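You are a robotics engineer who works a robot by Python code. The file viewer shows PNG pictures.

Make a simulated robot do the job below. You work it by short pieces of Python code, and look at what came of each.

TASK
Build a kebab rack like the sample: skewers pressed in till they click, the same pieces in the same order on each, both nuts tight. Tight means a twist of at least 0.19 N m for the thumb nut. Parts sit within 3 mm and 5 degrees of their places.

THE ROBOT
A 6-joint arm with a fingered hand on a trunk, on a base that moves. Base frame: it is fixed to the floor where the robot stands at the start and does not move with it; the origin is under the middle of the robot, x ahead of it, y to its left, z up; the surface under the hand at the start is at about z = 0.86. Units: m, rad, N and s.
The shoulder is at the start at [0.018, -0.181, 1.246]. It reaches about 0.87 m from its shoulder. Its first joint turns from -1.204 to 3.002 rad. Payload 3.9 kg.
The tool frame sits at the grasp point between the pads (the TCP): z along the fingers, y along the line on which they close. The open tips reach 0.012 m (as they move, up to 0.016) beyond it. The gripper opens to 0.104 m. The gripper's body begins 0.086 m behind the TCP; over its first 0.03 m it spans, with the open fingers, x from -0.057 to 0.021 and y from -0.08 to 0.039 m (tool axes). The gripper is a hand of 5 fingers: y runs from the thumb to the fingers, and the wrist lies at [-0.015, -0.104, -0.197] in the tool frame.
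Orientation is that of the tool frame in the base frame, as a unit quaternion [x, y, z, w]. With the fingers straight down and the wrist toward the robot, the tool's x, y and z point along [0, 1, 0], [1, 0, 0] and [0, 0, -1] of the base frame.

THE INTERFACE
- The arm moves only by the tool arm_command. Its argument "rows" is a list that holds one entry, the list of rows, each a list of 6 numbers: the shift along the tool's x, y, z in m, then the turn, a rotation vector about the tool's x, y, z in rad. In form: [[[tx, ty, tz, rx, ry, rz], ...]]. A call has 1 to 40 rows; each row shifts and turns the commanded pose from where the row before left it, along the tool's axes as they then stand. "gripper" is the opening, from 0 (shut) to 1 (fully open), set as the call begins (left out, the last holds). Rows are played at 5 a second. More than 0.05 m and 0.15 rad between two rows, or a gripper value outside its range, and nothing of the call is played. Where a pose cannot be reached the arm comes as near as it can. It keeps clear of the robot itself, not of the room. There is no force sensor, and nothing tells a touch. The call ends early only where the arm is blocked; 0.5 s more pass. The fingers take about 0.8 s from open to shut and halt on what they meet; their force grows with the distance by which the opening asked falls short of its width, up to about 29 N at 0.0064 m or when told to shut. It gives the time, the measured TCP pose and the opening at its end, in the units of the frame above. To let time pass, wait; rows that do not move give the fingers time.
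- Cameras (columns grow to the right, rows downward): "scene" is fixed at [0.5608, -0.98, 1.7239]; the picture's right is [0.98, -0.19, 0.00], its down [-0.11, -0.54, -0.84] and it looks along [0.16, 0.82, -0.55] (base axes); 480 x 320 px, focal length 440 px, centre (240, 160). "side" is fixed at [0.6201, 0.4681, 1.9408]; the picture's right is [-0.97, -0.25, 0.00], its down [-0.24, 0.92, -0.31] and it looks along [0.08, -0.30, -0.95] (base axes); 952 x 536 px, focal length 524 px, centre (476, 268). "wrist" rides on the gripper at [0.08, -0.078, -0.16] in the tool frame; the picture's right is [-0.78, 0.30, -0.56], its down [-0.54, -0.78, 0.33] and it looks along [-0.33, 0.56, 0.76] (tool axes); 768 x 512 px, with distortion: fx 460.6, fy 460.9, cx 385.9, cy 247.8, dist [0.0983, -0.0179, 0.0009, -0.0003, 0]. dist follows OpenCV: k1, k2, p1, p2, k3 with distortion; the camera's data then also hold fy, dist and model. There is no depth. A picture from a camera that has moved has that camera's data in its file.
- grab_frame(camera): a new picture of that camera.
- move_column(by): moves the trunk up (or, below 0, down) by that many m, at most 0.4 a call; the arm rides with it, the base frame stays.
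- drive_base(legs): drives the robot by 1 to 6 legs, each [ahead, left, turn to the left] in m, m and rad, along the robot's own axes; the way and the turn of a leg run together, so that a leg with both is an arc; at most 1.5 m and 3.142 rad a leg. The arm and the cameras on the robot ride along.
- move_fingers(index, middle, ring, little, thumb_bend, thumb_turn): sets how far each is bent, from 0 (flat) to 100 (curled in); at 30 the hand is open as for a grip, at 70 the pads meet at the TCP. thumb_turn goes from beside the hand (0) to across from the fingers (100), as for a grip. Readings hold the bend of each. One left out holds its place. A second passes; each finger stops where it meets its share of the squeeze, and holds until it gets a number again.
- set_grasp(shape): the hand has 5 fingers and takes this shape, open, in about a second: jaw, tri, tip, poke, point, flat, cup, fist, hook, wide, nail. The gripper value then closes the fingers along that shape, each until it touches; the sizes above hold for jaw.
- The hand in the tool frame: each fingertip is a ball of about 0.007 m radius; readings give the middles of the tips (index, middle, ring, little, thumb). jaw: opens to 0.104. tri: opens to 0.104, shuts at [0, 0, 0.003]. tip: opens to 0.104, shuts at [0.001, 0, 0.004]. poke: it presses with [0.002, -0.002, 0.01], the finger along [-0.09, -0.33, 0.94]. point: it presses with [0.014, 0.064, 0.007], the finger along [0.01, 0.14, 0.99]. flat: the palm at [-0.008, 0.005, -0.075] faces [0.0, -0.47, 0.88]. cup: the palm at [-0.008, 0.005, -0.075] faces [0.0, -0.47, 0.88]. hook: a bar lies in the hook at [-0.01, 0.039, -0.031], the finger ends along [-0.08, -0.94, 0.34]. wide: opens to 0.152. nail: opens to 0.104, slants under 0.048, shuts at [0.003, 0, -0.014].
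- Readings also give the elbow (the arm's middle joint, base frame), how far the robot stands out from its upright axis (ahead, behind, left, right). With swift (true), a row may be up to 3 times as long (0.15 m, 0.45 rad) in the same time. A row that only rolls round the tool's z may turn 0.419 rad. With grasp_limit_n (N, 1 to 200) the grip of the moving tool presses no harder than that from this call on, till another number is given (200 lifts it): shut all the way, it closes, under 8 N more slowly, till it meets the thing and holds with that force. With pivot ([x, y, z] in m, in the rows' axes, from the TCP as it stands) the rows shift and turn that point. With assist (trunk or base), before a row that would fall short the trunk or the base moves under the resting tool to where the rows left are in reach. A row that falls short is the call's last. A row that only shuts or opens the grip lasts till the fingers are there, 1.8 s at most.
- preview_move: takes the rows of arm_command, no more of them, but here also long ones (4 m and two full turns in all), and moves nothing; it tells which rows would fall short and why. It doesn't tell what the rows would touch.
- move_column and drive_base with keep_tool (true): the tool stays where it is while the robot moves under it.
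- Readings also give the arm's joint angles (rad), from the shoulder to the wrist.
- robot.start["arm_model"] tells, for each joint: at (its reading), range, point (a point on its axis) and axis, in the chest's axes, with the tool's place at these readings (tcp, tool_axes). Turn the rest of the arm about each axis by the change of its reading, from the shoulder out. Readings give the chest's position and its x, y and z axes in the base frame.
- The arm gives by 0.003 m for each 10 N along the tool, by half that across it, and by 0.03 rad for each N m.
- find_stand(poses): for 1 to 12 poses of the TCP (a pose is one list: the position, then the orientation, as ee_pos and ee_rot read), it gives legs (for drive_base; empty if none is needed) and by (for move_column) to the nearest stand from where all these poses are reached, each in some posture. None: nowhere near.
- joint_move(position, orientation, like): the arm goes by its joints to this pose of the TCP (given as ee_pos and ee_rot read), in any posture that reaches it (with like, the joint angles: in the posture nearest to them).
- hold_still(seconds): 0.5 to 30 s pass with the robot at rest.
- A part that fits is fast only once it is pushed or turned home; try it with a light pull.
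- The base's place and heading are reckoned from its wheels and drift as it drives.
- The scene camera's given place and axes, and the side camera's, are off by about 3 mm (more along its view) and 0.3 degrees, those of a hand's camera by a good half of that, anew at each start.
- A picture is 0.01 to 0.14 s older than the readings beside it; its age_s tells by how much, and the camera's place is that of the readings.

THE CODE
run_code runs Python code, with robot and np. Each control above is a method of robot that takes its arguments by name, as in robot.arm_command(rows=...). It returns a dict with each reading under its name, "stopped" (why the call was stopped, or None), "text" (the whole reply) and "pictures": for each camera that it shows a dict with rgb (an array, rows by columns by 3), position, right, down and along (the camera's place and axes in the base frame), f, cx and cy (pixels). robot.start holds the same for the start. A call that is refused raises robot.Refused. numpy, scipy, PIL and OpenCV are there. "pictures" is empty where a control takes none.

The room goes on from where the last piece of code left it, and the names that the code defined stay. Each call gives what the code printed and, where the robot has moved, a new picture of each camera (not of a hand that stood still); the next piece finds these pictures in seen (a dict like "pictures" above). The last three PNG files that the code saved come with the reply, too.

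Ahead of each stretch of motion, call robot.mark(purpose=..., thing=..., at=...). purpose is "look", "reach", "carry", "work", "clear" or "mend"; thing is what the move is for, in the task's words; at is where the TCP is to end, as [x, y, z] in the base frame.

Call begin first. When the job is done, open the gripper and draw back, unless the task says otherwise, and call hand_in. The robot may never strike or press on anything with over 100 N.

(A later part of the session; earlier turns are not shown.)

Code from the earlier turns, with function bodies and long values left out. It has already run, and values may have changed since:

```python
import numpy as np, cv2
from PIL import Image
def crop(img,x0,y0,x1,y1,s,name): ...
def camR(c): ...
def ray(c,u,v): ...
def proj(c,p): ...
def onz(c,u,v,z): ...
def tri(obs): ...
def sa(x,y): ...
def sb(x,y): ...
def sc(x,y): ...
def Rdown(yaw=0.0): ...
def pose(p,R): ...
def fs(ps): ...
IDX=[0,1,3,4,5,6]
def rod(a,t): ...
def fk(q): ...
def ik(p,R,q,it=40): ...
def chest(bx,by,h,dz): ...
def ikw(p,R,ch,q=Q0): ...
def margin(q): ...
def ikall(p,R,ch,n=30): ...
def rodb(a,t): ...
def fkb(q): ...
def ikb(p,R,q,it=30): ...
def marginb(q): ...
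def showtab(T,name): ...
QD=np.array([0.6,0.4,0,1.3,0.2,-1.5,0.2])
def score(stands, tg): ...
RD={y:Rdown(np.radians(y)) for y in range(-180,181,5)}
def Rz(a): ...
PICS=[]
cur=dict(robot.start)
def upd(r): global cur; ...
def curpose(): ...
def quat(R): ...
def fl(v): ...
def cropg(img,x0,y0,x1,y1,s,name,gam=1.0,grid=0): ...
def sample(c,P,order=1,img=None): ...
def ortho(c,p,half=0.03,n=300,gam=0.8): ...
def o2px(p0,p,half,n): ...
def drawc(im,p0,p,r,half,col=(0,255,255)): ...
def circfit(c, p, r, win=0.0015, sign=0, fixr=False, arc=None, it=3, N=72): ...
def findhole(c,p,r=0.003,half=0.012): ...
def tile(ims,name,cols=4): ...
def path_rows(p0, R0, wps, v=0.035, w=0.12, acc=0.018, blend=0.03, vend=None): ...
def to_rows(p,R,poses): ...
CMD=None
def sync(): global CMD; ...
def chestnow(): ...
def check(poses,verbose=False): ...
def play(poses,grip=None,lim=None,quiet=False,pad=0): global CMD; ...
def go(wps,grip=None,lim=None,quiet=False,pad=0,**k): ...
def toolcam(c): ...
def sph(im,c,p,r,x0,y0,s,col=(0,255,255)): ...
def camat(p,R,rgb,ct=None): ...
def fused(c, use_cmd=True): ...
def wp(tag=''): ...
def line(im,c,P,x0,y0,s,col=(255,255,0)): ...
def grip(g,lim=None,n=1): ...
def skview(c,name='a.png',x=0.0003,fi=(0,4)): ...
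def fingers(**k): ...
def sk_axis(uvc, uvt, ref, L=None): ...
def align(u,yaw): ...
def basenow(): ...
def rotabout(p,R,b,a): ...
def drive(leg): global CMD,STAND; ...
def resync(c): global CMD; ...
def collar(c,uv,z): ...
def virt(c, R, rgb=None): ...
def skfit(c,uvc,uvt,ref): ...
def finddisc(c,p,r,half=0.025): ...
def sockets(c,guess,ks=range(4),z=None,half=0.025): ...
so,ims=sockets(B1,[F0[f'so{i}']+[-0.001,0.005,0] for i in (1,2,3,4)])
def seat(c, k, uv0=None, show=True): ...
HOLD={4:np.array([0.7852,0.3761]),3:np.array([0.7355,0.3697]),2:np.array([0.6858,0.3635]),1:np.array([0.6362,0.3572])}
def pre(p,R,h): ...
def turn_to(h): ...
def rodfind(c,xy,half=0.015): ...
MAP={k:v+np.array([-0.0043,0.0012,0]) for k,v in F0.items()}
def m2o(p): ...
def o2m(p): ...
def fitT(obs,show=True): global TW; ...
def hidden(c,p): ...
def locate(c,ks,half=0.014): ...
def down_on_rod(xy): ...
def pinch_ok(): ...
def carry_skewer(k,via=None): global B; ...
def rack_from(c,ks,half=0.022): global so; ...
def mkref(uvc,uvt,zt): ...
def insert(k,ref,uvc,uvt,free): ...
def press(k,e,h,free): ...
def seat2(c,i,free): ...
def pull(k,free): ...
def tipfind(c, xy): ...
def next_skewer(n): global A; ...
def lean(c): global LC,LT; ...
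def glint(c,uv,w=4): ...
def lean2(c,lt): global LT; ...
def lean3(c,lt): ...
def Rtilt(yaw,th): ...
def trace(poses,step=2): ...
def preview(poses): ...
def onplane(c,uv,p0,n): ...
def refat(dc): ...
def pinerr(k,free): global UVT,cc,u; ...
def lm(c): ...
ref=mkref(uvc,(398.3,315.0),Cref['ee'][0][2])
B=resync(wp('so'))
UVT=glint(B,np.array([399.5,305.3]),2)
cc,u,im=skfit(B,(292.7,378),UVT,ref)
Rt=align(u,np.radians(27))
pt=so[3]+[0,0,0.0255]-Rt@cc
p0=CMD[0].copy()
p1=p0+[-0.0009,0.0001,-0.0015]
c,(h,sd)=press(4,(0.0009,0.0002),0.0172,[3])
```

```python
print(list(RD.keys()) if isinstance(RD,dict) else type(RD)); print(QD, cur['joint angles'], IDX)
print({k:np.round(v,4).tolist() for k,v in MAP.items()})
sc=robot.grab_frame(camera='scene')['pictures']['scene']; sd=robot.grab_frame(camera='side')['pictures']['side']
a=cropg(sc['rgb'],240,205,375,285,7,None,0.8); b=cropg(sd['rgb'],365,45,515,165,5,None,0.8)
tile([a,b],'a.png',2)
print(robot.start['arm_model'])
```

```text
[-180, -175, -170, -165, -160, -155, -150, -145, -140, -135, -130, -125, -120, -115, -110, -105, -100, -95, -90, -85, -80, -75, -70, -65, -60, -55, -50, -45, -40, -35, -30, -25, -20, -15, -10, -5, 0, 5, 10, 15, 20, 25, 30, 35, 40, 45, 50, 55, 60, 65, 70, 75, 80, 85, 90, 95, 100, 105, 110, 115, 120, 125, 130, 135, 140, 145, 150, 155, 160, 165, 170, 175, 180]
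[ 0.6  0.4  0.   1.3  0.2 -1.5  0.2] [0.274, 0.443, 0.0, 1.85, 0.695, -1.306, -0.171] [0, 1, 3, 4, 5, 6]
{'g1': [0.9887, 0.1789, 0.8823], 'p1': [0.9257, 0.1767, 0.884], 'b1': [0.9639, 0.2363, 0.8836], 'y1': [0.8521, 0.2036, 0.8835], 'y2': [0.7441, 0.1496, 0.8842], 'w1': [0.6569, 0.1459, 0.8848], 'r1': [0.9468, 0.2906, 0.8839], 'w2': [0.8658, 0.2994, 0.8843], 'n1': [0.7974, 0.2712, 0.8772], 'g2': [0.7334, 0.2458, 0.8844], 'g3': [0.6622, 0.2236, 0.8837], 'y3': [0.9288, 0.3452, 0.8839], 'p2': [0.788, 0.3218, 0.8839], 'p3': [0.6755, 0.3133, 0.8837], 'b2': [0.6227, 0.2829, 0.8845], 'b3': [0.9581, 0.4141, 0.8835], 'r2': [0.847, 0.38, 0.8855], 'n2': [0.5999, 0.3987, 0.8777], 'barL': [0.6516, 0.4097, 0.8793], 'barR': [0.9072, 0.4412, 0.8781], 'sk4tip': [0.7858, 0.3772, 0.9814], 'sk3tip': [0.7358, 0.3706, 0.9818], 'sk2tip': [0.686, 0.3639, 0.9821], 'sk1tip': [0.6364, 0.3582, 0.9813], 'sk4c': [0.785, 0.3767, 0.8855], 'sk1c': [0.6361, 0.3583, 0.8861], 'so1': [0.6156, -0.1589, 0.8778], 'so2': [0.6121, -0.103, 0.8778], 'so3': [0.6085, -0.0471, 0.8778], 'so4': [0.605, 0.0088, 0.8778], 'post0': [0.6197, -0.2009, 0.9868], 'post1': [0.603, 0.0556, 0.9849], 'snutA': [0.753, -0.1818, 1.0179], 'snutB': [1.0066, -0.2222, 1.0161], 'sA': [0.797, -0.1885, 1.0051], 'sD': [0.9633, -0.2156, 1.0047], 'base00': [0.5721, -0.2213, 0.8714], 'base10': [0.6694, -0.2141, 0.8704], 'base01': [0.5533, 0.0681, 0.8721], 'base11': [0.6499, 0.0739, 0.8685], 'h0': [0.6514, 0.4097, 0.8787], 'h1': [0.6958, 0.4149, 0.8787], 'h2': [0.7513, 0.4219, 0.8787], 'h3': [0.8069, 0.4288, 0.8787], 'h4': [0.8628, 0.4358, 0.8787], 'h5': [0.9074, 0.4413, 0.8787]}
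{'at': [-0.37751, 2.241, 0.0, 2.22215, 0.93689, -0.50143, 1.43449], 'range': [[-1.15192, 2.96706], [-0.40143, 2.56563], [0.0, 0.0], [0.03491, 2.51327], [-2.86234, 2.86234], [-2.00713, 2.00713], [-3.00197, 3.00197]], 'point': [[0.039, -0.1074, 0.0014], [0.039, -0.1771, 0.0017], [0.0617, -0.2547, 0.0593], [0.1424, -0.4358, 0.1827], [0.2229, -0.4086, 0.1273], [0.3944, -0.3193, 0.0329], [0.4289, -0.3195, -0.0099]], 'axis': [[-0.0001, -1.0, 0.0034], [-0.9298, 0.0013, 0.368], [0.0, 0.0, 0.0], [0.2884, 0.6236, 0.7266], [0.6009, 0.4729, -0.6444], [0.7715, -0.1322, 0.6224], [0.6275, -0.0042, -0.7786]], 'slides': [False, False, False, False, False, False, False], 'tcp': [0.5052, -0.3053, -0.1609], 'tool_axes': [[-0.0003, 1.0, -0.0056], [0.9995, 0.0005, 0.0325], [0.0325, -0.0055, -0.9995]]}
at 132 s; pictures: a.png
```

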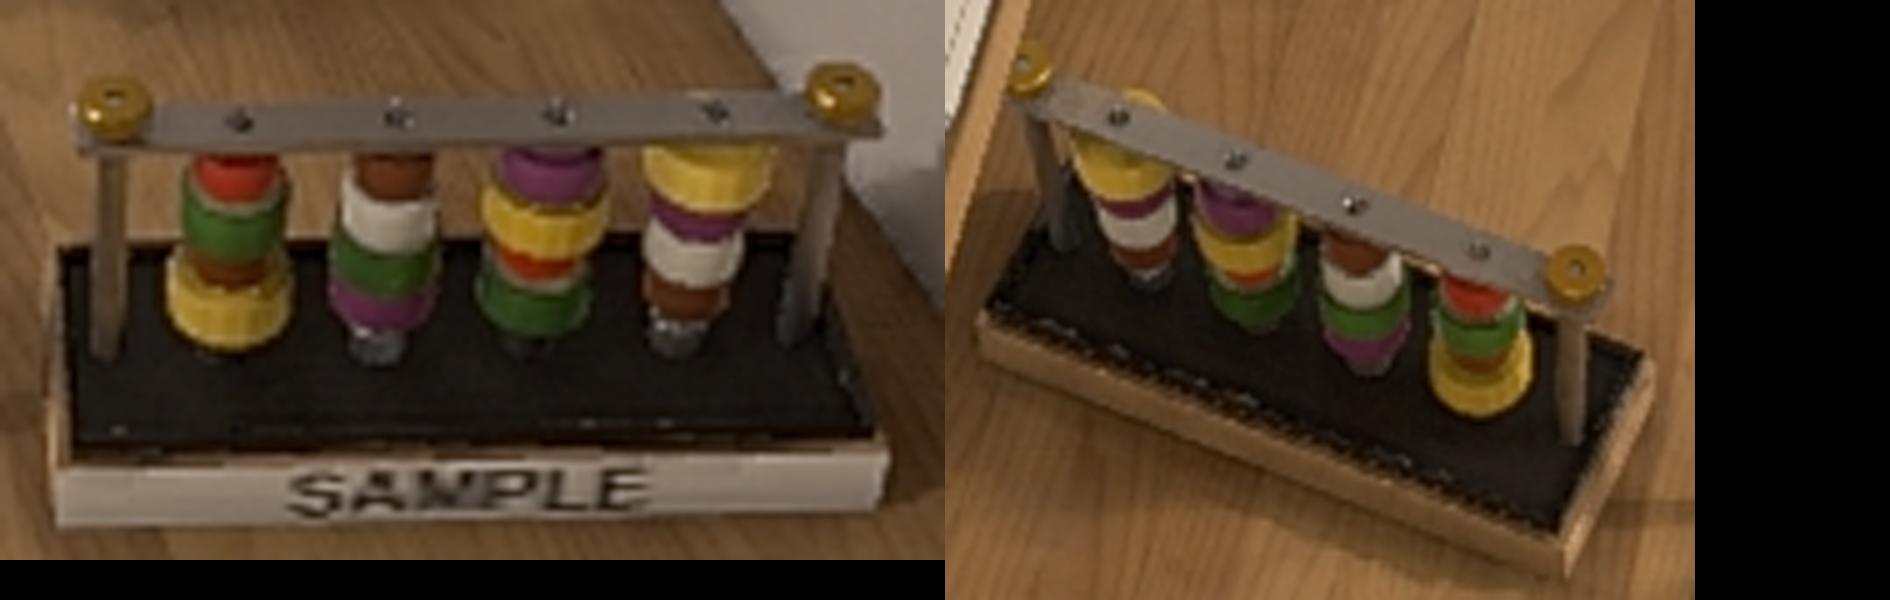

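```python
PN=['w1','g3','b2','p3','g2','y2','p2','y1','w2','r2','p1','r1','y3','b1','g1','b3']
YR=[25,30,35,40,45,50,55,60]
print(basenow(),chestnow()[0],chest(*basenow(),0.06)[0])
tg=[(f'so{i}',MAP[f'so{i}'][:2],[0.913,1.008],YR) for i in (1,2,3,4)]
for bx,by in [(0.049,0.235),(0.12,0.20),(0.12,0.25)]:
  for dz in (0.02,0.06):
    st=[(bx,by,np.radians(h),dz) for h in (-10,0,10,20,30,40)]
    o=score(st,tg)
    print('base',bx,by,'dz',dz)
    for si,s in enumerate(st):
        print('  h',round(np.degrees(s[2])),' | '.join(' '.join(f'{v*100:2.0f}' for v in o[si,ti,:len(YR)]) for ti in range(4)))
```

```text
[0.0492 0.2346 0.12  ] [0.0212 0.2278 1.3086] [0.0287 0.2281 1.3066]
base 0.049 0.235 dz 0.02
  h -10 37 35 33 30 28 25 23 10 | 32 30 28 26 23 21 18 16 | 27 26 24 22 20 17 15 12 | 25 23 21 19 17 14 12 10
  h 0 42 40 37 34 31 27 23 18 | 36 35 33 31 28 25 21 17 | 29 28 27 26 24 21 18 15 | 23 22 21 20 18 16 14 11
  h 10 34 35 36 37 38 39 39 33 | 39 39 40 41 42 44 42 36 | 45 46 46 47 46 43 39 34 | 34 35 36 36 35 33 31 28
  h 20  0  0  0  0  0  0  0  4 |  0  0  0  0  0  0  0  0 |  0  0  0  0  0  0  0  8 |  0  0  0  0  9 15 19 24
  h 30  0  0  0  0  0  0  0  0 |  0  0  0  0  0  0  0  0 |  0  0  0  0  0  0  0  0 |  0  0  0  0  0  0  0  0
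  h 40  0  0  0  0  0  0  0  0 |  0  0  0  0  0  0  0  0 |  0  0  0  0  0  0  0  0 |  0  0  0  0  0  0  0  0
base 0.049 0.235 dz 0.06
  h -10 45 43 41 37 30 21  2  0 | 40 38 36 34 31 28 26 23 | 36 34 32 30 27 25 22 20 | 29 31 30 27 25 22 20 17
  h 0 50 48 45 42 38 34 30 25 | 45 43 41 39 36 32 28 24 | 38 37 36 34 31 29 26 22 | 33 32 30 29 27 24 22 19
  h 10 38 39 40 40 41 41 40 37 | 44 44 44 45 46 46 46 42 | 50 50 50 51 51 49 45 40 | 43 44 44 44 42 40 38 34
  h 20  0  0  0  0  0  0  6 15 |  0  0  0  0  0  0  0 13 |  0  0  0  0  0  0 11 19 | 19 18 18 19 21 24 27 30
  h 30  0  0  0  0  0  0  0  0 |  0  0  0  0  0  0  0  0 |  0  0  0  0  0  0  0  0 |  0  0  0  0  0  0  0  0
  h 40  0  0  0  0  0  0  0  0 |  0  0  0  0  0  0  0  0 |  0  0  0  0  0  0  0  0 |  0  0  0  0  0  0  0  0
base 0.12 0.2 dz 0.02
  h -10 25 23 22 19 17 14 10  7 | 17 16 15 13 11  9  6  3 | 11 10  8  7  5  3  1  0 |  9  7  4  2  0  0  0  0
  h 0 45 46 45 43 39 35 30 24 | 34 34 34 33 31 29 25 21 | 19 19 20 20 19 18 16 13 |  8  8  8  7  7  6  5  3
  h 10  0  0  0  0  0  0 12 20 |  0  0  0  0  6 15 20 25 | 24 24 24 25 26 28 31 33 | 24 25 27 29 31 34 37 36
  h 20  0  0  0  0  0  0  0  0 |  0  0  0  0  0  0  0  0 |  0  0  0  0  0  0  0  0 |  0  0  0  0  0  0  0  0
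  h 30  0  0  0  0  0  0  0  0 |  0  0  0  0  0  0  0  0 |  0  0  0  0  0  0  0  0 |  0  0  0  0  0  0  0  0
  h 40  0  0  0  0  0  0  0  0 |  0  0  0  0  0  0  0  0 |  0  0  0  0  0  0  0  0 |  0  0  0  0  0  0  0  0
base 0.12 0.2 dz 0.06
  h -10 34 32 30 27 24 21 17 13 | 27 25 24 21 19 16 13 10 | 21 19 18 16 13 11  8  6 | 16 17 15 12  9  7  4  2
  h 0 50 50 51 49 45 41 36 30 | 42 42 42 40 38 35 31 27 | 29 29 29 28 27 25 23 20 | 20 19 18 17 16 15 13 11
  h 10  0  0  0  0  3 15 21 26 |  7  9 12 16 19 23 27 30 | 31 30 31 31 32 34 36 38 | 29 30 31 33 35 38 41 41
  h 20  0  0  0  0  0  0  0  0 |  0  0  0  0  0  0  0  0 |  0  0  0  0  0  0  0  0 |  0  0  0  0  0  0  0  0
  h 30  0  0  0  0  0  0  0  0 |  0  0  0  0  0  0  0  0 |  0  0  0  0  0  0  0  0 |  0  0  0  0  0  0  0  0
  h 40  0  0  0  0  0  0  0  0 |  0  0  0  0  0  0  0  0 |  0  0  0  0  0  0  0  0 |  0  0  0  0  0  0  0  0
base 0.12 0.25 dz 0.02
  h -10 31 29 26 24 20 16 13  8 | 24 23 21 19 16 13 10  6 | 16 15 14 12 10  8  5  2 | 10  8  7  5  4  2  0  0
  h 0 42 43 44 45 42 37 31 24 | 44 45 46 43 40 35 30 25 | 33 33 33 33 31 28 25 21 | 17 18 19 19 18 17 15 13
  h 10  0  0  0  0  0  0  9 18 |  0  0  0  0  0  0  9 17 |  0  0  0  0  2 13 19 24 | 24 24 24 25 26 28 30 33
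  h 20  0  0  0  0  0  0  0  0 |  0  0  0  0  0  0  0  0 |  0  0  0  0  0  0  0  0 |  0  0  0  0  0  0  0  0
  h 30  0  0  0  0  0  0  0  0 |  0  0  0  0  0  0  0  0 |  0  0  0  0  0  0  0  0 |  0  0  0  0  0  0  0  0
  h 40  0  0  0  0  0  0  0  0 |  0  0  0  0  0  0  0  0 |  0  0  0  0  0  0  0  0 |  0  0  0  0  0  0  0  0
base 0.12 0.25 dz 0.06
  h -10 39 37 34 31 27 23 19 15 | 33 31 29 27 24 20 17 13 | 26 24 23 21 18 16 13  9 | 20 18 17 15 12 10  8  5
  h 0 46 46 47 48 48 43 37 30 | 49 49 50 49 46 41 36 31 | 41 41 41 40 38 35 31 27 | 27 28 28 27 26 24 22 19
  h 10  0  0  0  0  0 11 19 24 |  0  0  0  0  0 11 19 24 |  7  8 11 14 18 22 26 29 | 30 31 31 31 32 34 35 38
  h 20  0  0  0  0  0  0  0  0 |  0  0  0  0  0  0  0  0 |  0  0  0  0  0  0  0  0 |  0  0  0  0  0  0  0  0
  h 30  0  0  0  0  0  0  0  0 |  0  0  0  0  0  0  0  0 |  0  0  0  0  0  0  0  0 |  0  0  0  0  0  0  0  0
  h 40  0  0  0  0  0  0  0  0 |  0  0  0  0  0  0  0  0 |  0  0  0  0  0  0  0  0 |  0  0  0  0  0  0  0  0
at 132 s; pictures: none, as the robot has not moved
```

```python
HS=[0,10,20,30,40,50,60,70,80]
for bx,by,dz in [(0.049,0.235,0.06),(0.12,0.22,0.06),(0.12,0.22,0.02)]:
    print('base',bx,by,dz,'  cols: heading',HS,' (best margin@yaw; number of ok yaws)')
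    res={}
    for h in HS:
        YY=[h+d for d in (-30,-20,-10,0,10,20,30,40,50,60)]
        tg=[(n,MAP[n][:2],[0.879,0.93],YY) for n in PN]
        o=score([(bx,by,np.radians(h),dz)],tg)[0]
        for ti,n in enumerate(PN):
            m=o[ti,:10]; ok=np.where(m>0.15)[0]
            res[n,h]=f'{m.max()*100:2.0f}[{YY[ok[0]]:3d},{YY[ok[-1]]:3d}]' if len(ok) else (f'{m.max()*100:2.0f}@{YY[m.argmax()]:3d}     ' if m.max()>0 else '     .     ')
    for n in PN: print(n,' '.join(res[n,h] for h in HS))
```

```text
base 0.049 0.235 0.06   cols: heading [0, 10, 20, 30, 40, 50, 60, 70, 80]  (best margin@yaw; number of ok yaws)
w1 30[ 20, 60] 48[-20, 70] 59[-10, 80] 61[  0, 90] 37[ 10,100]  2@110           .           .           .     
g3 15[ 60, 60] 36[ 20, 70] 52[-10, 80] 61[  0, 90] 58[ 10,100] 31[100,110]      .           .           .     
b2      .      20[ 60, 70] 39[ 20, 80] 52[  0, 90] 57[ 10,100] 39[ 20,110]      .           .           .     
p3  2@ 60      20[ 60, 70] 41[ 10, 80] 56[  0, 90] 65[ 10,100] 57[ 20,110] 31[110,120]      .           .     
g2  5@ 20      28[ 10, 50] 50[-10, 70] 68[  0, 90] 71[ 10,100] 44[ 20,110] 24[100,120] 13@130           .     
y2 21[  0, 20] 43[-20, 50] 61[-10, 70] 72[  0, 80] 55[ 10, 90] 26[ 80,100] 15@110           .           .     
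p2      .           .           .      39[  0, 50] 56[ 10, 70] 63[ 20, 80] 39[ 30, 90] 16[ 90,100]      .     
y1      .           .           .           .      34[ 10, 30] 40[ 20, 50] 21[ 30, 50]  7@ 60           .     
w2      .           .           .           .           .      26[ 20, 30] 32[ 30, 50] 17[ 50, 50]      .     
r2      .           .           .           .           .      22[ 20, 30] 36[ 30, 50] 29[ 40, 60] 12@ 70     
p1      .           .           .           .           .           .           .           .           .     
r1      .           .           .           .           .           .           .           .           .     
y3      .           .           .           .           .           .           .           .           .     
b1      .           .           .           .           .           .           .           .           .     
g1      .           .           .           .           .           .           .           .           .     
b3      .           .           .           .           .           .           .           .           .     
base 0.12 0.22 0.06   cols: heading [0, 10, 20, 30, 40, 50, 60, 70, 80]  (best margin@yaw; number of ok yaws)
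w1 23[ 50, 60] 39[ 10, 70] 51[-10, 80] 50[  0, 90] 21[ 10,100]      .           .           .           .     
g3  4@ 60      27[ 50, 70] 43[ 10, 80] 53[  0, 90] 46[ 10,100]  6@110           .           .           .     
b2      .       7@ 70      28[ 50, 80] 42[ 20, 90] 49[ 10,100] 28[ 20,110]      .           .           .     
p3      .       9@ 70      31[ 50, 80] 46[  0, 90] 56[ 10,100] 47[ 20,110] 15@120           .           .     
g2  8@ 60      29[ 40, 70] 46[-10, 80] 59[  0, 90] 62[ 10,100] 39[ 20,110]  8@120           .           .     
y2 27[ 30, 60] 47[-20, 70] 59[-10, 80] 65[  0, 90] 43[ 10,100] 21[110,110]      .           .           .     
p2      .      15@ 50      35[  0, 70] 55[  0, 90] 69[ 10,100] 67[ 20,110] 34[ 30,120] 22[120,130]  1@140     
y1      .       0@ 10      43[-10, 40] 60[  0, 60] 66[ 10, 80] 45[ 20, 90] 21[ 80, 90]      .           .     
w2      .           .           .      36[  0, 40] 54[ 10, 60] 61[ 20, 80] 38[ 30, 90] 17[ 90, 90]      .     
r2      .           .           .      21[ 10, 30] 48[ 10, 60] 61[ 20, 80] 57[ 30, 90] 26[ 70,100] 11@110     
p1      .           .           .           .      33[ 10, 30] 38[ 20, 40] 20[ 30, 50]  8@ 60           .     
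r1      .           .           .           .           .      11@ 20      27[ 30, 40] 19[ 40, 50]      .     
y3      .           .           .           .           .      16[ 20, 20] 33[ 30, 50] 26[ 40, 60]  7@ 60     
b1      .           .           .           .           .           .      17[ 30, 30] 14@ 40           .     
g1      .           .           .           .           .           .           .           .           .     
b3      .           .           .           .           .           .           .           .           .     
base 0.12 0.22 0.02   cols: heading [0, 10, 20, 30, 40, 50, 60, 70, 80]  (best margin@yaw; number of ok yaws)
w1 22[ 50, 60] 32[ 10, 70] 40[-10, 80] 43[  0, 90]      .           .           .           .           .     
g3  2@ 60      23[ 50, 70] 35[ 10, 80] 44[  0, 90] 39[ 10,100]      .           .           .           .     
b2      .       5@ 70      22[ 50, 70] 33[ 20, 90] 45[ 10,100] 18[ 20, 30]      .           .           .     
p3      .       7@ 70      27[ 50, 80] 38[ 10, 90] 47[ 10,100] 41[ 20,110]      .           .           .     
g2  7@ 60      28[ 40, 70] 43[-10, 80] 48[  0, 90] 54[ 10,100] 34[ 20,110]      .           .           .     
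y2 27[ 30, 60] 43[-20, 70] 50[-10, 80] 58[  0, 90] 39[ 10,100]  3@110           .           .           .     
p2      .      17[ 60, 60] 37[ 10, 80] 54[  0, 90] 59[ 10,100] 58[ 20,110] 33[ 90,120] 16[130,130]      .     
y1      .      26[-10, 30] 47[-10, 50] 65[  0, 70] 65[ 10, 80] 35[ 20, 90] 19[100,100]      .           .     
w2      .           .      16[ 10, 20] 46[  0, 50] 60[ 10, 70] 60[ 20, 80] 29[ 30, 90] 15@100           .     
r2      .           .           .      36[  0, 50] 56[ 10, 70] 65[ 20, 80] 52[ 30,100] 23[ 90,100]  7@110     
p1      .           .           .      21[  0, 10] 42[ 10, 40] 40[ 20, 50] 16[ 60, 60]      .           .     
r1      .           .           .           .           .      28[ 20, 30] 33[ 30, 50] 13@ 60           .     
y3      .           .           .           .           .      31[ 20, 40] 39[ 30, 50] 20[ 40, 60]      .     
b1      .           .           .           .           .      21[ 20, 20] 25[ 30, 40] 10@ 50           .     
g1      .           .           .           .           .           .           .           .           .     
b3      .           .           .           .           .           .           .      11@ 40      12@ 50
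at 132 s; pictures: none, as the robot has not moved
```

```python
print({k:v for k,v in cur.items() if k not in('pictures','text')})
OFF=np.array([-0.0043,0.0012,0])
c0=np.array([0.80,0.29,0.880]); im=ortho(sd,c0,0.26,1300,0.8)
def mp(p): return (int(round((c0[1]+0.26-(p[1]-OFF[1]))/0.52*1299)),int(round((c0[0]+0.26-(p[0]-OFF[0]))/0.52*1299)))
DIA={'g':0.039,'p':0.037,'b':0.030,'y':0.045,'w':0.035,'r':0.032,'n':0.026}
for n in PN+['n1','n2']:
    cv2.circle(im,mp(MAP[n]),int(DIA[n[0]]/2/0.0004),(0,255,255),1); cv2.putText(im,n,mp(MAP[n]+[0.025,0,0]),0,0.6,(255,255,0),1)
for x in np.arange(0.55,1.06,0.05): cv2.putText(im,f'{x:.2f}',mp([x,0.54]),0,0.5,(255,255,255),1); cv2.line(im,mp([x,0.55]),mp([x,0.52]),(255,255,255))
for y in np.arange(0.05,0.55,0.05): cv2.putText(im,f'{y:.2f}',mp([1.045,y]),0,0.5,(255,255,255),1); cv2.line(im,mp([1.06,y]),mp([1.04,y]),(255,255,255))
Image.fromarray(im).save('a.png')
```

```text
{'stopped': None, 'time_s': 131.7, 'ee_pos': [0.607, 0.0078, 0.9644], 'ee_rot': [0.52, 0.85, 0.081, 0.018], 'gripper_width': 0.0002, 'shape': 'fingers', 'bend': [67.0, 93.0, 95.0, 96.0, 72.0, 100.0], 'fingertips': [[0.0039, 0.0099, 0.0042], [-0.0088, -0.0039, -0.0475], [-0.0259, -0.0074, -0.0548], [-0.037, -0.0078, -0.0606], [-0.0009, -0.0035, 0.0009]], 'joint angles': [0.274, 0.443, 0.0, 1.85, 0.695, -1.306, -0.171], 'elbow': [0.2043, -0.0745, 1.0261], "joints allow a turn about the tool's z of": [2.269, -1.396], 'trunk travel left (down, up)': [-0.411, 0.047], 'robot x, y, heading': [0.0492, 0.2346, 0.12], 'stands out': [0.57, 0.294, 0.284, 0.406], 'chest position': [0.0212, 0.2278, 1.3086], 'chest axes': [[0.9927, 0.1205, -0.0079], [-0.1205, 0.9927, 0.0034], [0.0083, -0.0024, 1.0]]}
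at 132 s; pictures: a.png
```

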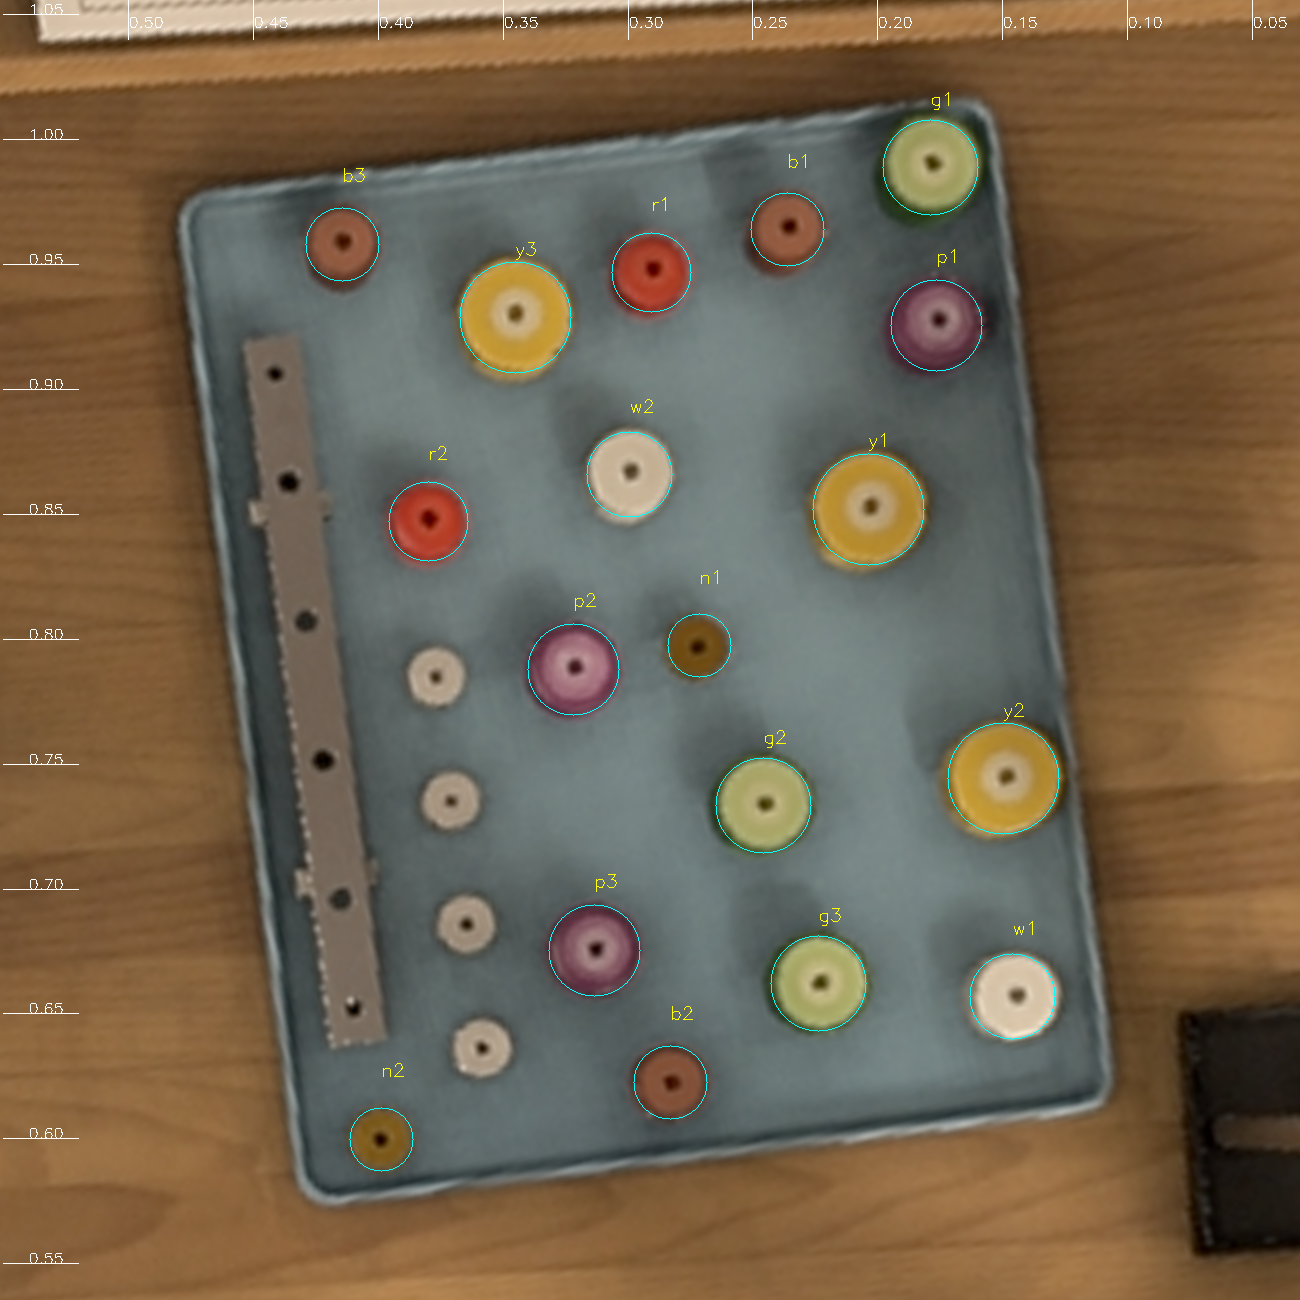

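```python
print([(i,t) for i,(t,c) in enumerate(PICS)][-9:])
c=fused(PICS[-1][1])
a=cropg(c['rgb'],80,0,470,260,3,None,0.8,20)
Image.fromarray(a).save('a.png')
c2=fused(PICS[66][1]); cropg(c2['rgb'],160,200,420,512,3,'b.png',0.8,20);
```

```text
[(65, 'sk_a'), (66, 'rod'), (67, 'rod_ref'), (68, 'lift'), (69, 'so'), (70, 'so_b'), (71, 'so_b'), (72, 'pressed'), (73, 'pulled')]
at 132 s; pictures: a.png, b.png
```

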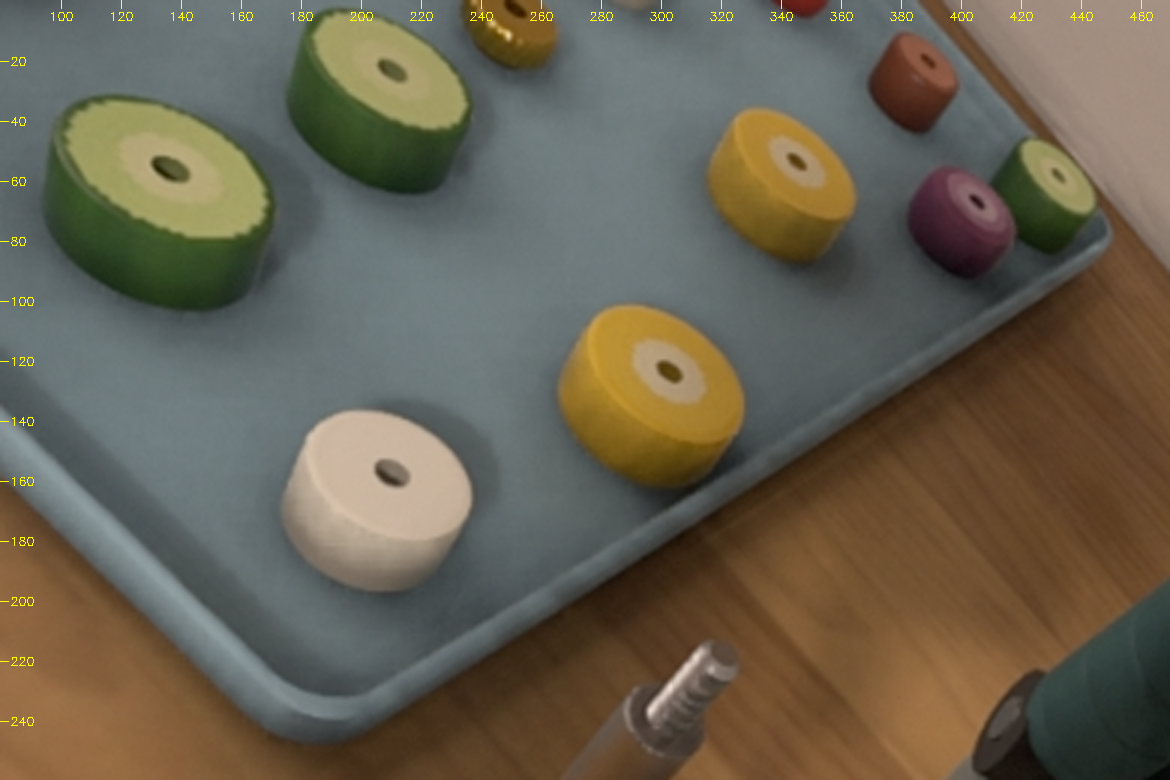

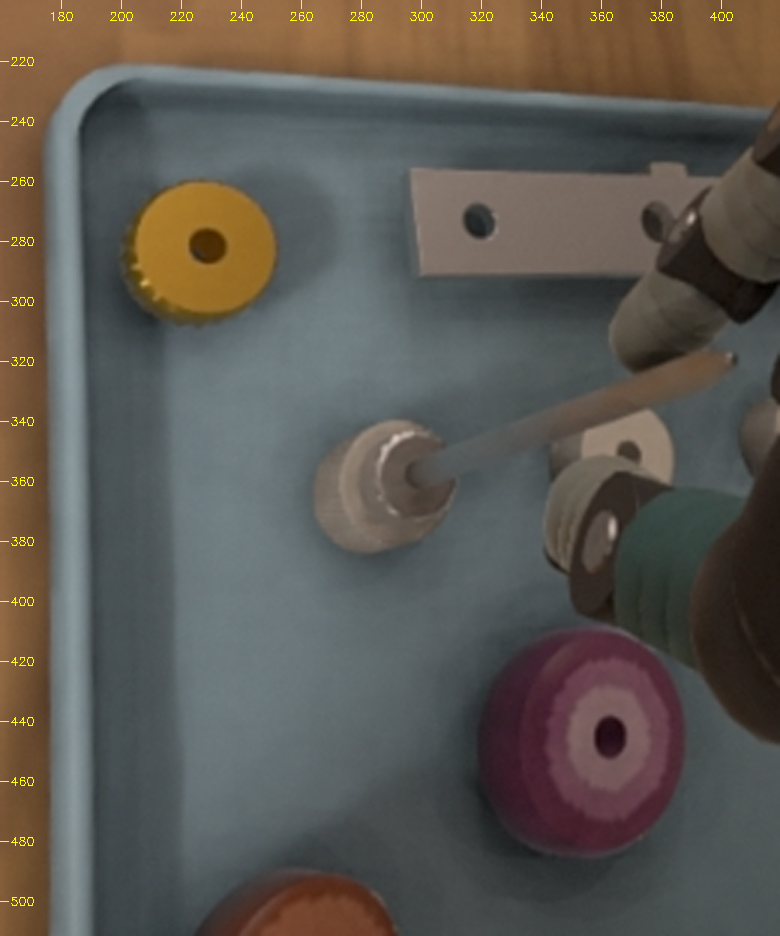

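```python
def ortho_m(c,cen,half,n,z,wrist=True):
    s=np.linspace(-half,half,n); A_,B_=np.meshgrid(s,s); P=np.stack([cen[0]-B_,cen[1]-A_,np.full_like(A_,z)],-1).reshape(-1,3)
    if wrist:
        o=m2o(np.zeros(3)); M=np.stack([m2o(e)-o for e in np.eye(3)],1); P=P@M.T+o
    else: P=P-OFF
    uv=proj(c,P).reshape(n,n,2).astype(np.float32); return (255*(cv2.remap(c['rgb'],uv[...,0],uv[...,1],cv2.INTER_CUBIC)/255.)**0.7).astype(np.uint8)
ims=[]
for cam,w,z in [(sd,False,0.872),(c,True,0.868),(c,True,0.872),(c,True,0.876),(sd,False,0.884),(c,True,0.884)]:
    im=ortho_m(cam,(0.64,0.135),0.045,450,z,w)
    for k in range(0,450,50): cv2.line(im,(k,0),(k,449),(255,255,255),1) if k in(350,) else None; cv2.line(im,(0,k),(449,k),(255,255,255),1) if k in (350,) else None
    cv2.putText(im,f'{z}',(10,20),0,0.6,(255,255,0),2); ims.append(im)
tile(ims,'a.png',3)
for n in PN:
    g=m2o(MAP[n])
    if not hidden(c,g):
        p,rr,e=findhole(c,g,0.0034,0.012); print(n,np.round((p-g)*1000,1),round(rr*1000,2),round(e,2))
```

```text
w1 [-0.5 -2.1  0. ] 3.45 0.05
g3 [ 0.4 -1.4  0. ] 3.42 0.03
g2 [-0.  -2.4  0. ] 3.43 0.05
y2 [-0.5 -1.7  0. ] 3.4 0.07
y1 [ 0.1 -1.8  0. ] 3.34 0.18
p1 [-0.4 -2.7  0. ] 3.1 0.25
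g1 [ 2.2 -1.6  0. ] 3.42 0.29
at 132 s; pictures: a.png
```

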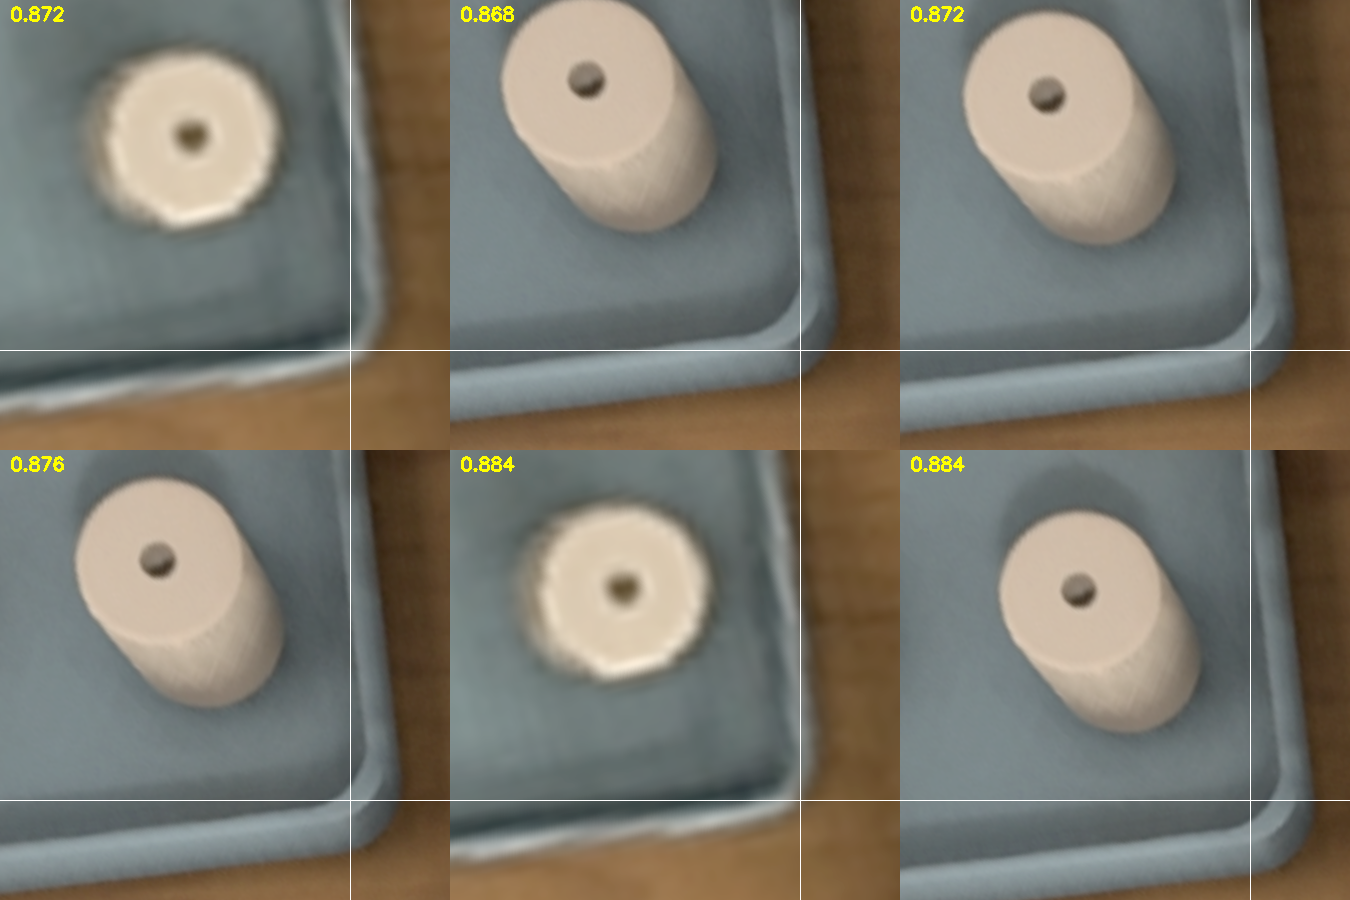

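```python
ZRIM=0.8765
def px2m(u,v):
    p=np.array([c0[0]+0.26-v*0.52/1299,c0[1]+0.26-u*0.52/1299,0.880]); return (onz(sd,*proj(sd,p),ZRIM)+OFF)[:2]
RIM=[(px2m(*a),px2m(*b)) for a,b in [((330,1203),(1100,1102)),((200,192),(970,101)),((184,220),(301,1180)),((992,125),(1109,1085))]]
print(np.round(RIM,4).tolist())
DIA={'g':0.0395,'p':0.037,'b':0.031,'y':0.045,'w':0.035,'r':0.032,'n':0.026}
LEFT=set(PN+['n1','n2'])
def dline(p,a,b):
    d=(b-a)/np.linalg.norm(b-a); n=np.array([-d[1],d[0]]); n*=np.sign(n@(np.array([0.8,0.29])-a)); return (p-a)@n
def clear(n,yaw,gap,left=None,zb=0.876):
    left=LEFT if left is None else left
    R=Rdown(np.radians(yaw)); a=gap/2+0.007; out=(9,'')
    for fn,x,y in [('i',0.0085,a),('m',-0.0092,a),('t',0,-a)]:
        for dz,dy,r in [(0,0,0.0072),(0.008,0.003,0.008)]:
            q=(MAP[n]+R@np.array([x,y+np.sign(y)*dy,0]))[:2]
            for k in left:
                if k!=n and not(k[0]=='n' and dz): out=min(out,(np.linalg.norm(q-MAP[k][:2])-r-DIA[k[0]]/2,fn+k))
            if not dz:
                for i in range(1,5): out=min(out,(np.linalg.norm(q-HOLD[i])-r-0.012,fn+'hold'))
                for j,(a_,b_) in enumerate(RIM): out=min(out,(dline(q,a_,b_)-0.002-r,fn+'rim'))
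                out=min(out,(dline(q,MAP['h0'][:2],MAP['h5'][:2])-0.011-r,fn+'bar') if q[0]<0.93 else out)
    return out
ORDER=['y2','p3','g3','b2','g2','w1','b1','r2','w2','y1','p2','p1','g1','r1','y3','b3']
left=set(LEFT); YS=list(range(0,100,10)); print('   ',YS)
for n in ORDER:
    print(n,' '.join('%3.0f%-5s'%(v[0]*1000,v[1]) for v in [clear(n,y,DIA[n[0]]+0.010,left) for y in YS])); left.discard(n)
print({n:np.round([dline(MAP[n][:2],*r)*1000 for r in RIM]).tolist() for n in ['g1','p1','y2','w1','b3','b1','b2','n2']})
```

```text
[[[0.5739, 0.419], [0.6145, 0.1097]], [[0.98, 0.4712], [1.0166, 0.1619]], [[0.9688, 0.4776], [0.5832, 0.4306]], [[1.007, 0.1531], [0.6214, 0.1061]]]
    [0, 10, 20, 30, 40, 50, 60, 70, 80, 90]
y2   6mrim   12mrim   11trim    6trim    0trim   -4trim   -8trim  -12trim  -14trim  -15trim 
p3  13tb2     8tb2     5tb2     4tb2     5tb2     2ihold   0ihold   1ihold   3mhold   1mhold
g3  11ig2    11ig2    12mg2    11mg2    12mg2    14mg2    18mg2    20tw1    18tw1    16ib2  
b2  -6trim   -6trim   -5trim   -4trim   -2trim    1trim    5trim    9trim   13trim   17irim 
g2  16in1    16in1    17in1    16mn1    16mn1    17mn1    20mn1    24mn1    29mn1    35mp2  
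w1   8trim    8trim    9trim   10trim   10trim    6trim    2trim   -0trim   -2trim   -3trim 
b1   6irim    6mrim    6mrim    6mrim    6mrim    8mrim   10ir1     6ir1     3ir1     1ir1  
r2  15thold  15thold  17thold  17ibar   13ibar   10ibar    8ibar    6ibar    6ibar    6ibar 
w2  18iy3    15iy3    14iy3    14iy3    15my3    14my3    14my3    17my3    20my3    25my3  
y1  14mp1    16mp1    20mp1    26mp1    32mp1    36trim   32trim   29trim   27trim   25trim 
p2  26mn1    32mn1    27ihold  21ihold  16ihold  11ihold   7ihold   4ihold   4ihold   2tn1  
p1   2ig1     1mg1     1mg1     2mg1     6mg1     3trim   -0trim   -3trim   -5trim   -6trim 
g1 -16irim  -16mrim  -16mrim  -16mrim  -15mrim  -13mrim  -10mrim  -10trim  -12trim  -13trim 
r1  16irim   17mrim   16mrim   16mrim   15iy3    10iy3     5iy3     0iy3    -3iy3    -5iy3  
y3  21irim   22mrim   21mrim   19ib3    15ib3    13ib3    13ib3    14mb3    13mb3    14mb3  
b3  -9irim   -9mrim  -10mrim  -10mrim   -9mrim   -7mrim   -5mrim   -1mrim    3mrim    7mrim 
{'g1': [380.0, 26.0, 299.0, 28.0], 'p1': [317.0, 89.0, 294.0, 33.0], 'y2': [134.0, 272.0, 298.0, 28.0], 'w1': [47.0, 359.0, 292.0, 35.0], 'b3': [380.0, 29.0, 62.0, 265.0], 'b1': [363.0, 44.0, 239.0, 88.0], 'b2': [31.0, 377.0, 151.0, 175.0], 'n2': [23.0, 386.0, 34.0, 293.0]}
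at 132 s; pictures: none, as the robot has not moved
```

```python
def marg(p,R,ch=None):
    q,ok=ikw(np.array(p,float),R,ch or chestnow(),np.array(QD,float)); return (round(float(margin(q)),2),np.round(q[IDX],2).tolist()) if ok else None
D=np.radians
for n,ys in [('y2',[15,25]),('g3',[40,60,70]),('b2',[65,75,85]),('w1',[20,30,40]),('g2',[20,40,60]),('p3',[30,40])]:
    for y in ys: print(n,y,[marg(np.r_[m2o(MAP[n])[:2],z],Rdown(D(y))) for z in (0.879,0.95)])
for i in range(4):
    print(i+1,[marg(np.r_[so[i][:2],z],Rdown(D(40 if i else 50))) for z in (0.913,1.01)])
```

```text
y2 15 [(0.32, [0.83, -0.08, 0.76, 0.0, -0.94, -0.1]), (0.31, [0.84, -0.09, 0.98, -0.01, -1.16, -0.09])]
y2 25 [(0.35, [0.86, -0.05, 0.72, 0.17, -0.96, -0.34]), (0.34, [0.86, -0.06, 0.95, 0.14, -1.19, -0.3])]
g3 40 [(0.21, [0.61, -0.19, 1.19, 0.16, -1.22, -0.53]), (0.19, [0.65, -0.21, 1.34, 0.13, -1.42, -0.48])]
g3 60 [(0.28, [0.71, -0.12, 1.06, 0.4, -1.33, -0.88]), (0.27, [0.74, -0.13, 1.23, 0.38, -1.52, -0.79])]
g3 70 [(0.31, [0.78, -0.1, 0.94, 0.49, -1.38, -1.06]), (0.3, [0.8, -0.11, 1.14, 0.47, -1.57, -0.95])]
b2 65 [(0.15, [0.62, -0.25, 1.17, 0.29, -1.39, -0.9]), (0.12, [0.67, -0.28, 1.33, 0.27, -1.58, -0.83])]
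b2 75 [(0.18, [0.69, -0.22, 1.08, 0.39, -1.45, -1.06]), (0.16, [0.72, -0.25, 1.25, 0.37, -1.63, -0.97])]
b2 85 [(0.2, [0.77, -0.2, 0.95, 0.46, -1.5, -1.22]), (0.18, [0.78, -0.22, 1.15, 0.45, -1.69, -1.11])]
w1 20 [(0.29, [0.49, -0.11, 1.35, 0.03, -1.2, -0.21]), (0.28, [0.55, -0.12, 1.49, 0.02, -1.41, -0.2])]
w1 30 [(0.34, [0.52, -0.06, 1.34, 0.18, -1.25, -0.39]), (0.33, [0.57, -0.07, 1.48, 0.17, -1.44, -0.35])]
w1 40 [(0.38, [0.55, -0.03, 1.3, 0.32, -1.3, -0.57]), (0.37, [0.6, -0.03, 1.45, 0.31, -1.49, -0.5])]
g2 20 [(0.17, [0.88, -0.23, 0.63, -0.11, -0.87, -0.06]), (0.15, [0.87, -0.25, 0.88, -0.12, -1.11, -0.07])]
g2 40 [(0.23, [0.99, -0.17, 0.48, 0.23, -0.9, -0.56]), (0.22, [0.94, -0.18, 0.81, 0.18, -1.17, -0.48])]
g2 60 [None, (0.28, [1.14, -0.12, 0.46, 0.45, -1.17, -0.91])]
p3 30 [(0.04, [0.7, -0.36, 0.92, -0.15, -1.01, -0.22]), (0.0, [0.73, -0.4, 1.1, -0.17, -1.22, -0.22])]
p3 40 [(0.07, [0.74, -0.33, 0.9, 0.01, -1.06, -0.43]), (0.04, [0.76, -0.36, 1.09, -0.02, -1.26, -0.41])]
1 [(0.58, [0.57, 0.68, 1.13, 1.12, -1.42, -1.01]), (0.43, [0.62, 0.77, 1.32, 1.18, -1.58, -0.83])]
2 [(0.67, [0.41, 0.61, 1.43, 0.97, -1.34, -0.65]), (0.51, [0.49, 0.71, 1.59, 1.04, -1.5, -0.49])]
3 [(0.63, [0.38, 0.5, 1.55, 0.84, -1.38, -0.56]), (0.44, [0.47, 0.58, 1.71, 0.91, -1.56, -0.4])]
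4 [(0.58, [0.37, 0.35, 1.63, 0.69, -1.43, -0.51]), (0.36, [0.48, 0.42, 1.79, 0.75, -1.64, -0.36])]
at 132 s; pictures: none, as the robot has not moved
```

```python
PO={}
for n in ['w1','g3','g2','y2']:
    p,rr,e=findhole(c,m2o(MAP[n]),0.0034,0.012); PO[n]=p
robot.mark(purpose='clear',thing='skewer',at=fl(np.r_[CMD[0][:2],1.012])); grip(0.13)
go([(np.r_[CMD[0][:2],1.002],CMD[1]),(np.r_[CMD[0][:2]+[0.02,0.015],1.018],Rdown(D(25)))],v=0.03,acc=0.012,blend=0.012)
robot.mark(purpose='reach',thing='yellow piece',at=fl(np.r_[PO['y2'][:2],0.879]))
upd(robot.set_grasp(shape='tri')); print(cur['fingertips'],cur['gripper_width'])
R=Rdown(D(18))
go([(np.r_[PO['y2'][:2]-[0.02,0.02],1.0],R),(np.r_[PO['y2'][:2],0.95],R),(np.r_[PO['y2'][:2],0.91],R)],grip=0.56,lim=8,v=0.04,acc=0.015,blend=0.04)
A=wp('y2'); print(cur['fingertips'],cur['bend'])
p,rr,e=findhole(A,PO['y2'],0.0034,0.012); print(p,PO['y2'],rr,e)
```

```text
t 133.2 w 0.0122 [64.0, 93.0, 95.0, 96.0, 66.0, 100.0] [0.0015, 0.0133, 0.0041] [-0.0088, -0.0039, -0.0475] [-0.0001, -0.015, 0.0027] err [-0.1  0.1 -0.7]
t=135.2 n=5 pos [0.626  0.023  1.0189] err mm [-0.4 -0.   0.9] rot mrad [2. 3. 1.] w 0.0134 marg 0.36
[[0.0081, 0.0577, 0.003], [-0.0092, 0.052, 0.0043], [-0.0259, -0.0074, -0.0548], [-0.037, -0.0078, -0.0606], [-0.0004, -0.058, 0.0025]] 0.0985
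t=139.1 n=8 pos [0.7435 0.1513 0.9093] err mm [ 0.1 -0.7 -0.7] rot mrad [-1. -2. -0.] w 0.0579 marg 0.32
[[0.0075, 0.0354, 0.0037], [-0.0094, 0.0366, 0.0036], [-0.0259, -0.0074, -0.0548], [-0.0362, -0.0079, -0.0609], [-0.0001, -0.0371, 0.0027]] [47.0, 47.0, 95.0, 96.0, 48.0, 100.0]
[0.7445 0.1634 0.8842] [0.7434 0.152  0.8842] 0.003678284323755118 0.23684209248612675
at 139 s; pictures: scene, wrist, side
```

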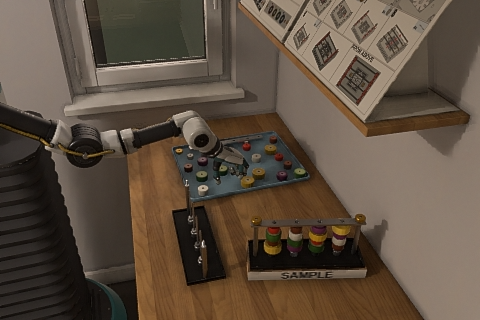

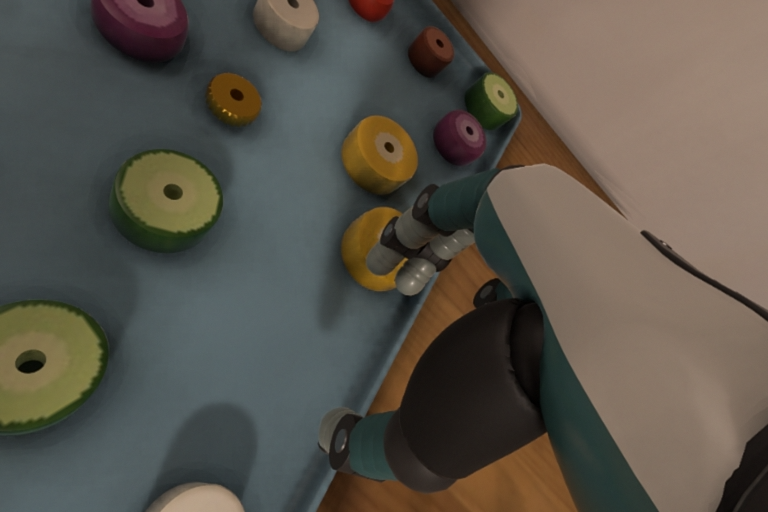

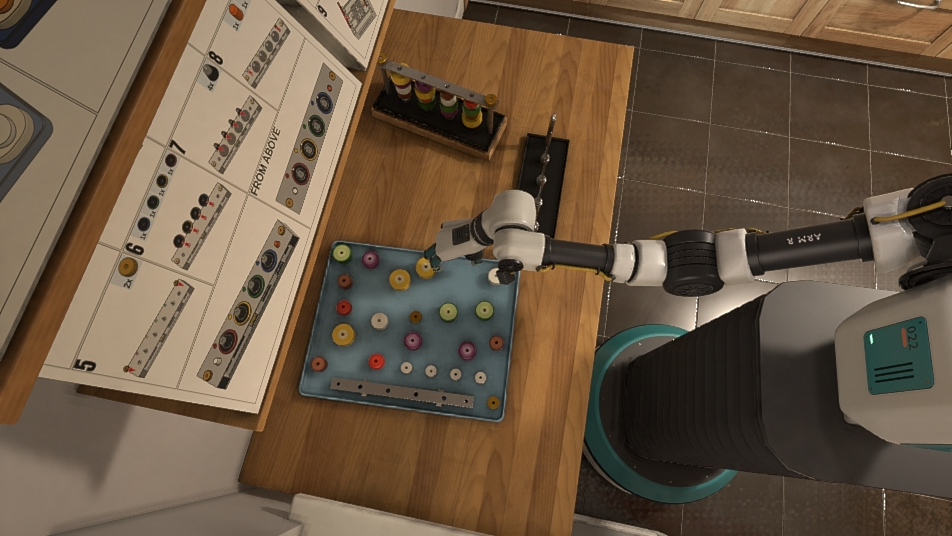

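```python
sd2=seen['side']; 
ims=[ortho_m(s_,(0.79,0.27),0.24,800,0.884,False) for s_ in (sd,sd2)]
tile(ims,'a.png',2)
print(cur['chest position'],cur['trunk travel left (down, up)'],cur['robot x, y, heading'],cur['joint angles'])
Image.fromarray(ortho(A,np.array([0.80,0.165,0.884]),0.05,700,0.7)).save('b.png')
```

```text
[0.0218, 0.2276, 1.3083] [-0.411, 0.047] [0.0492, 0.2346, 0.12] [0.813, -0.079, 0.0, 0.906, 0.042, -1.072, -0.164]
at 139 s; pictures: a.png, b.png
```

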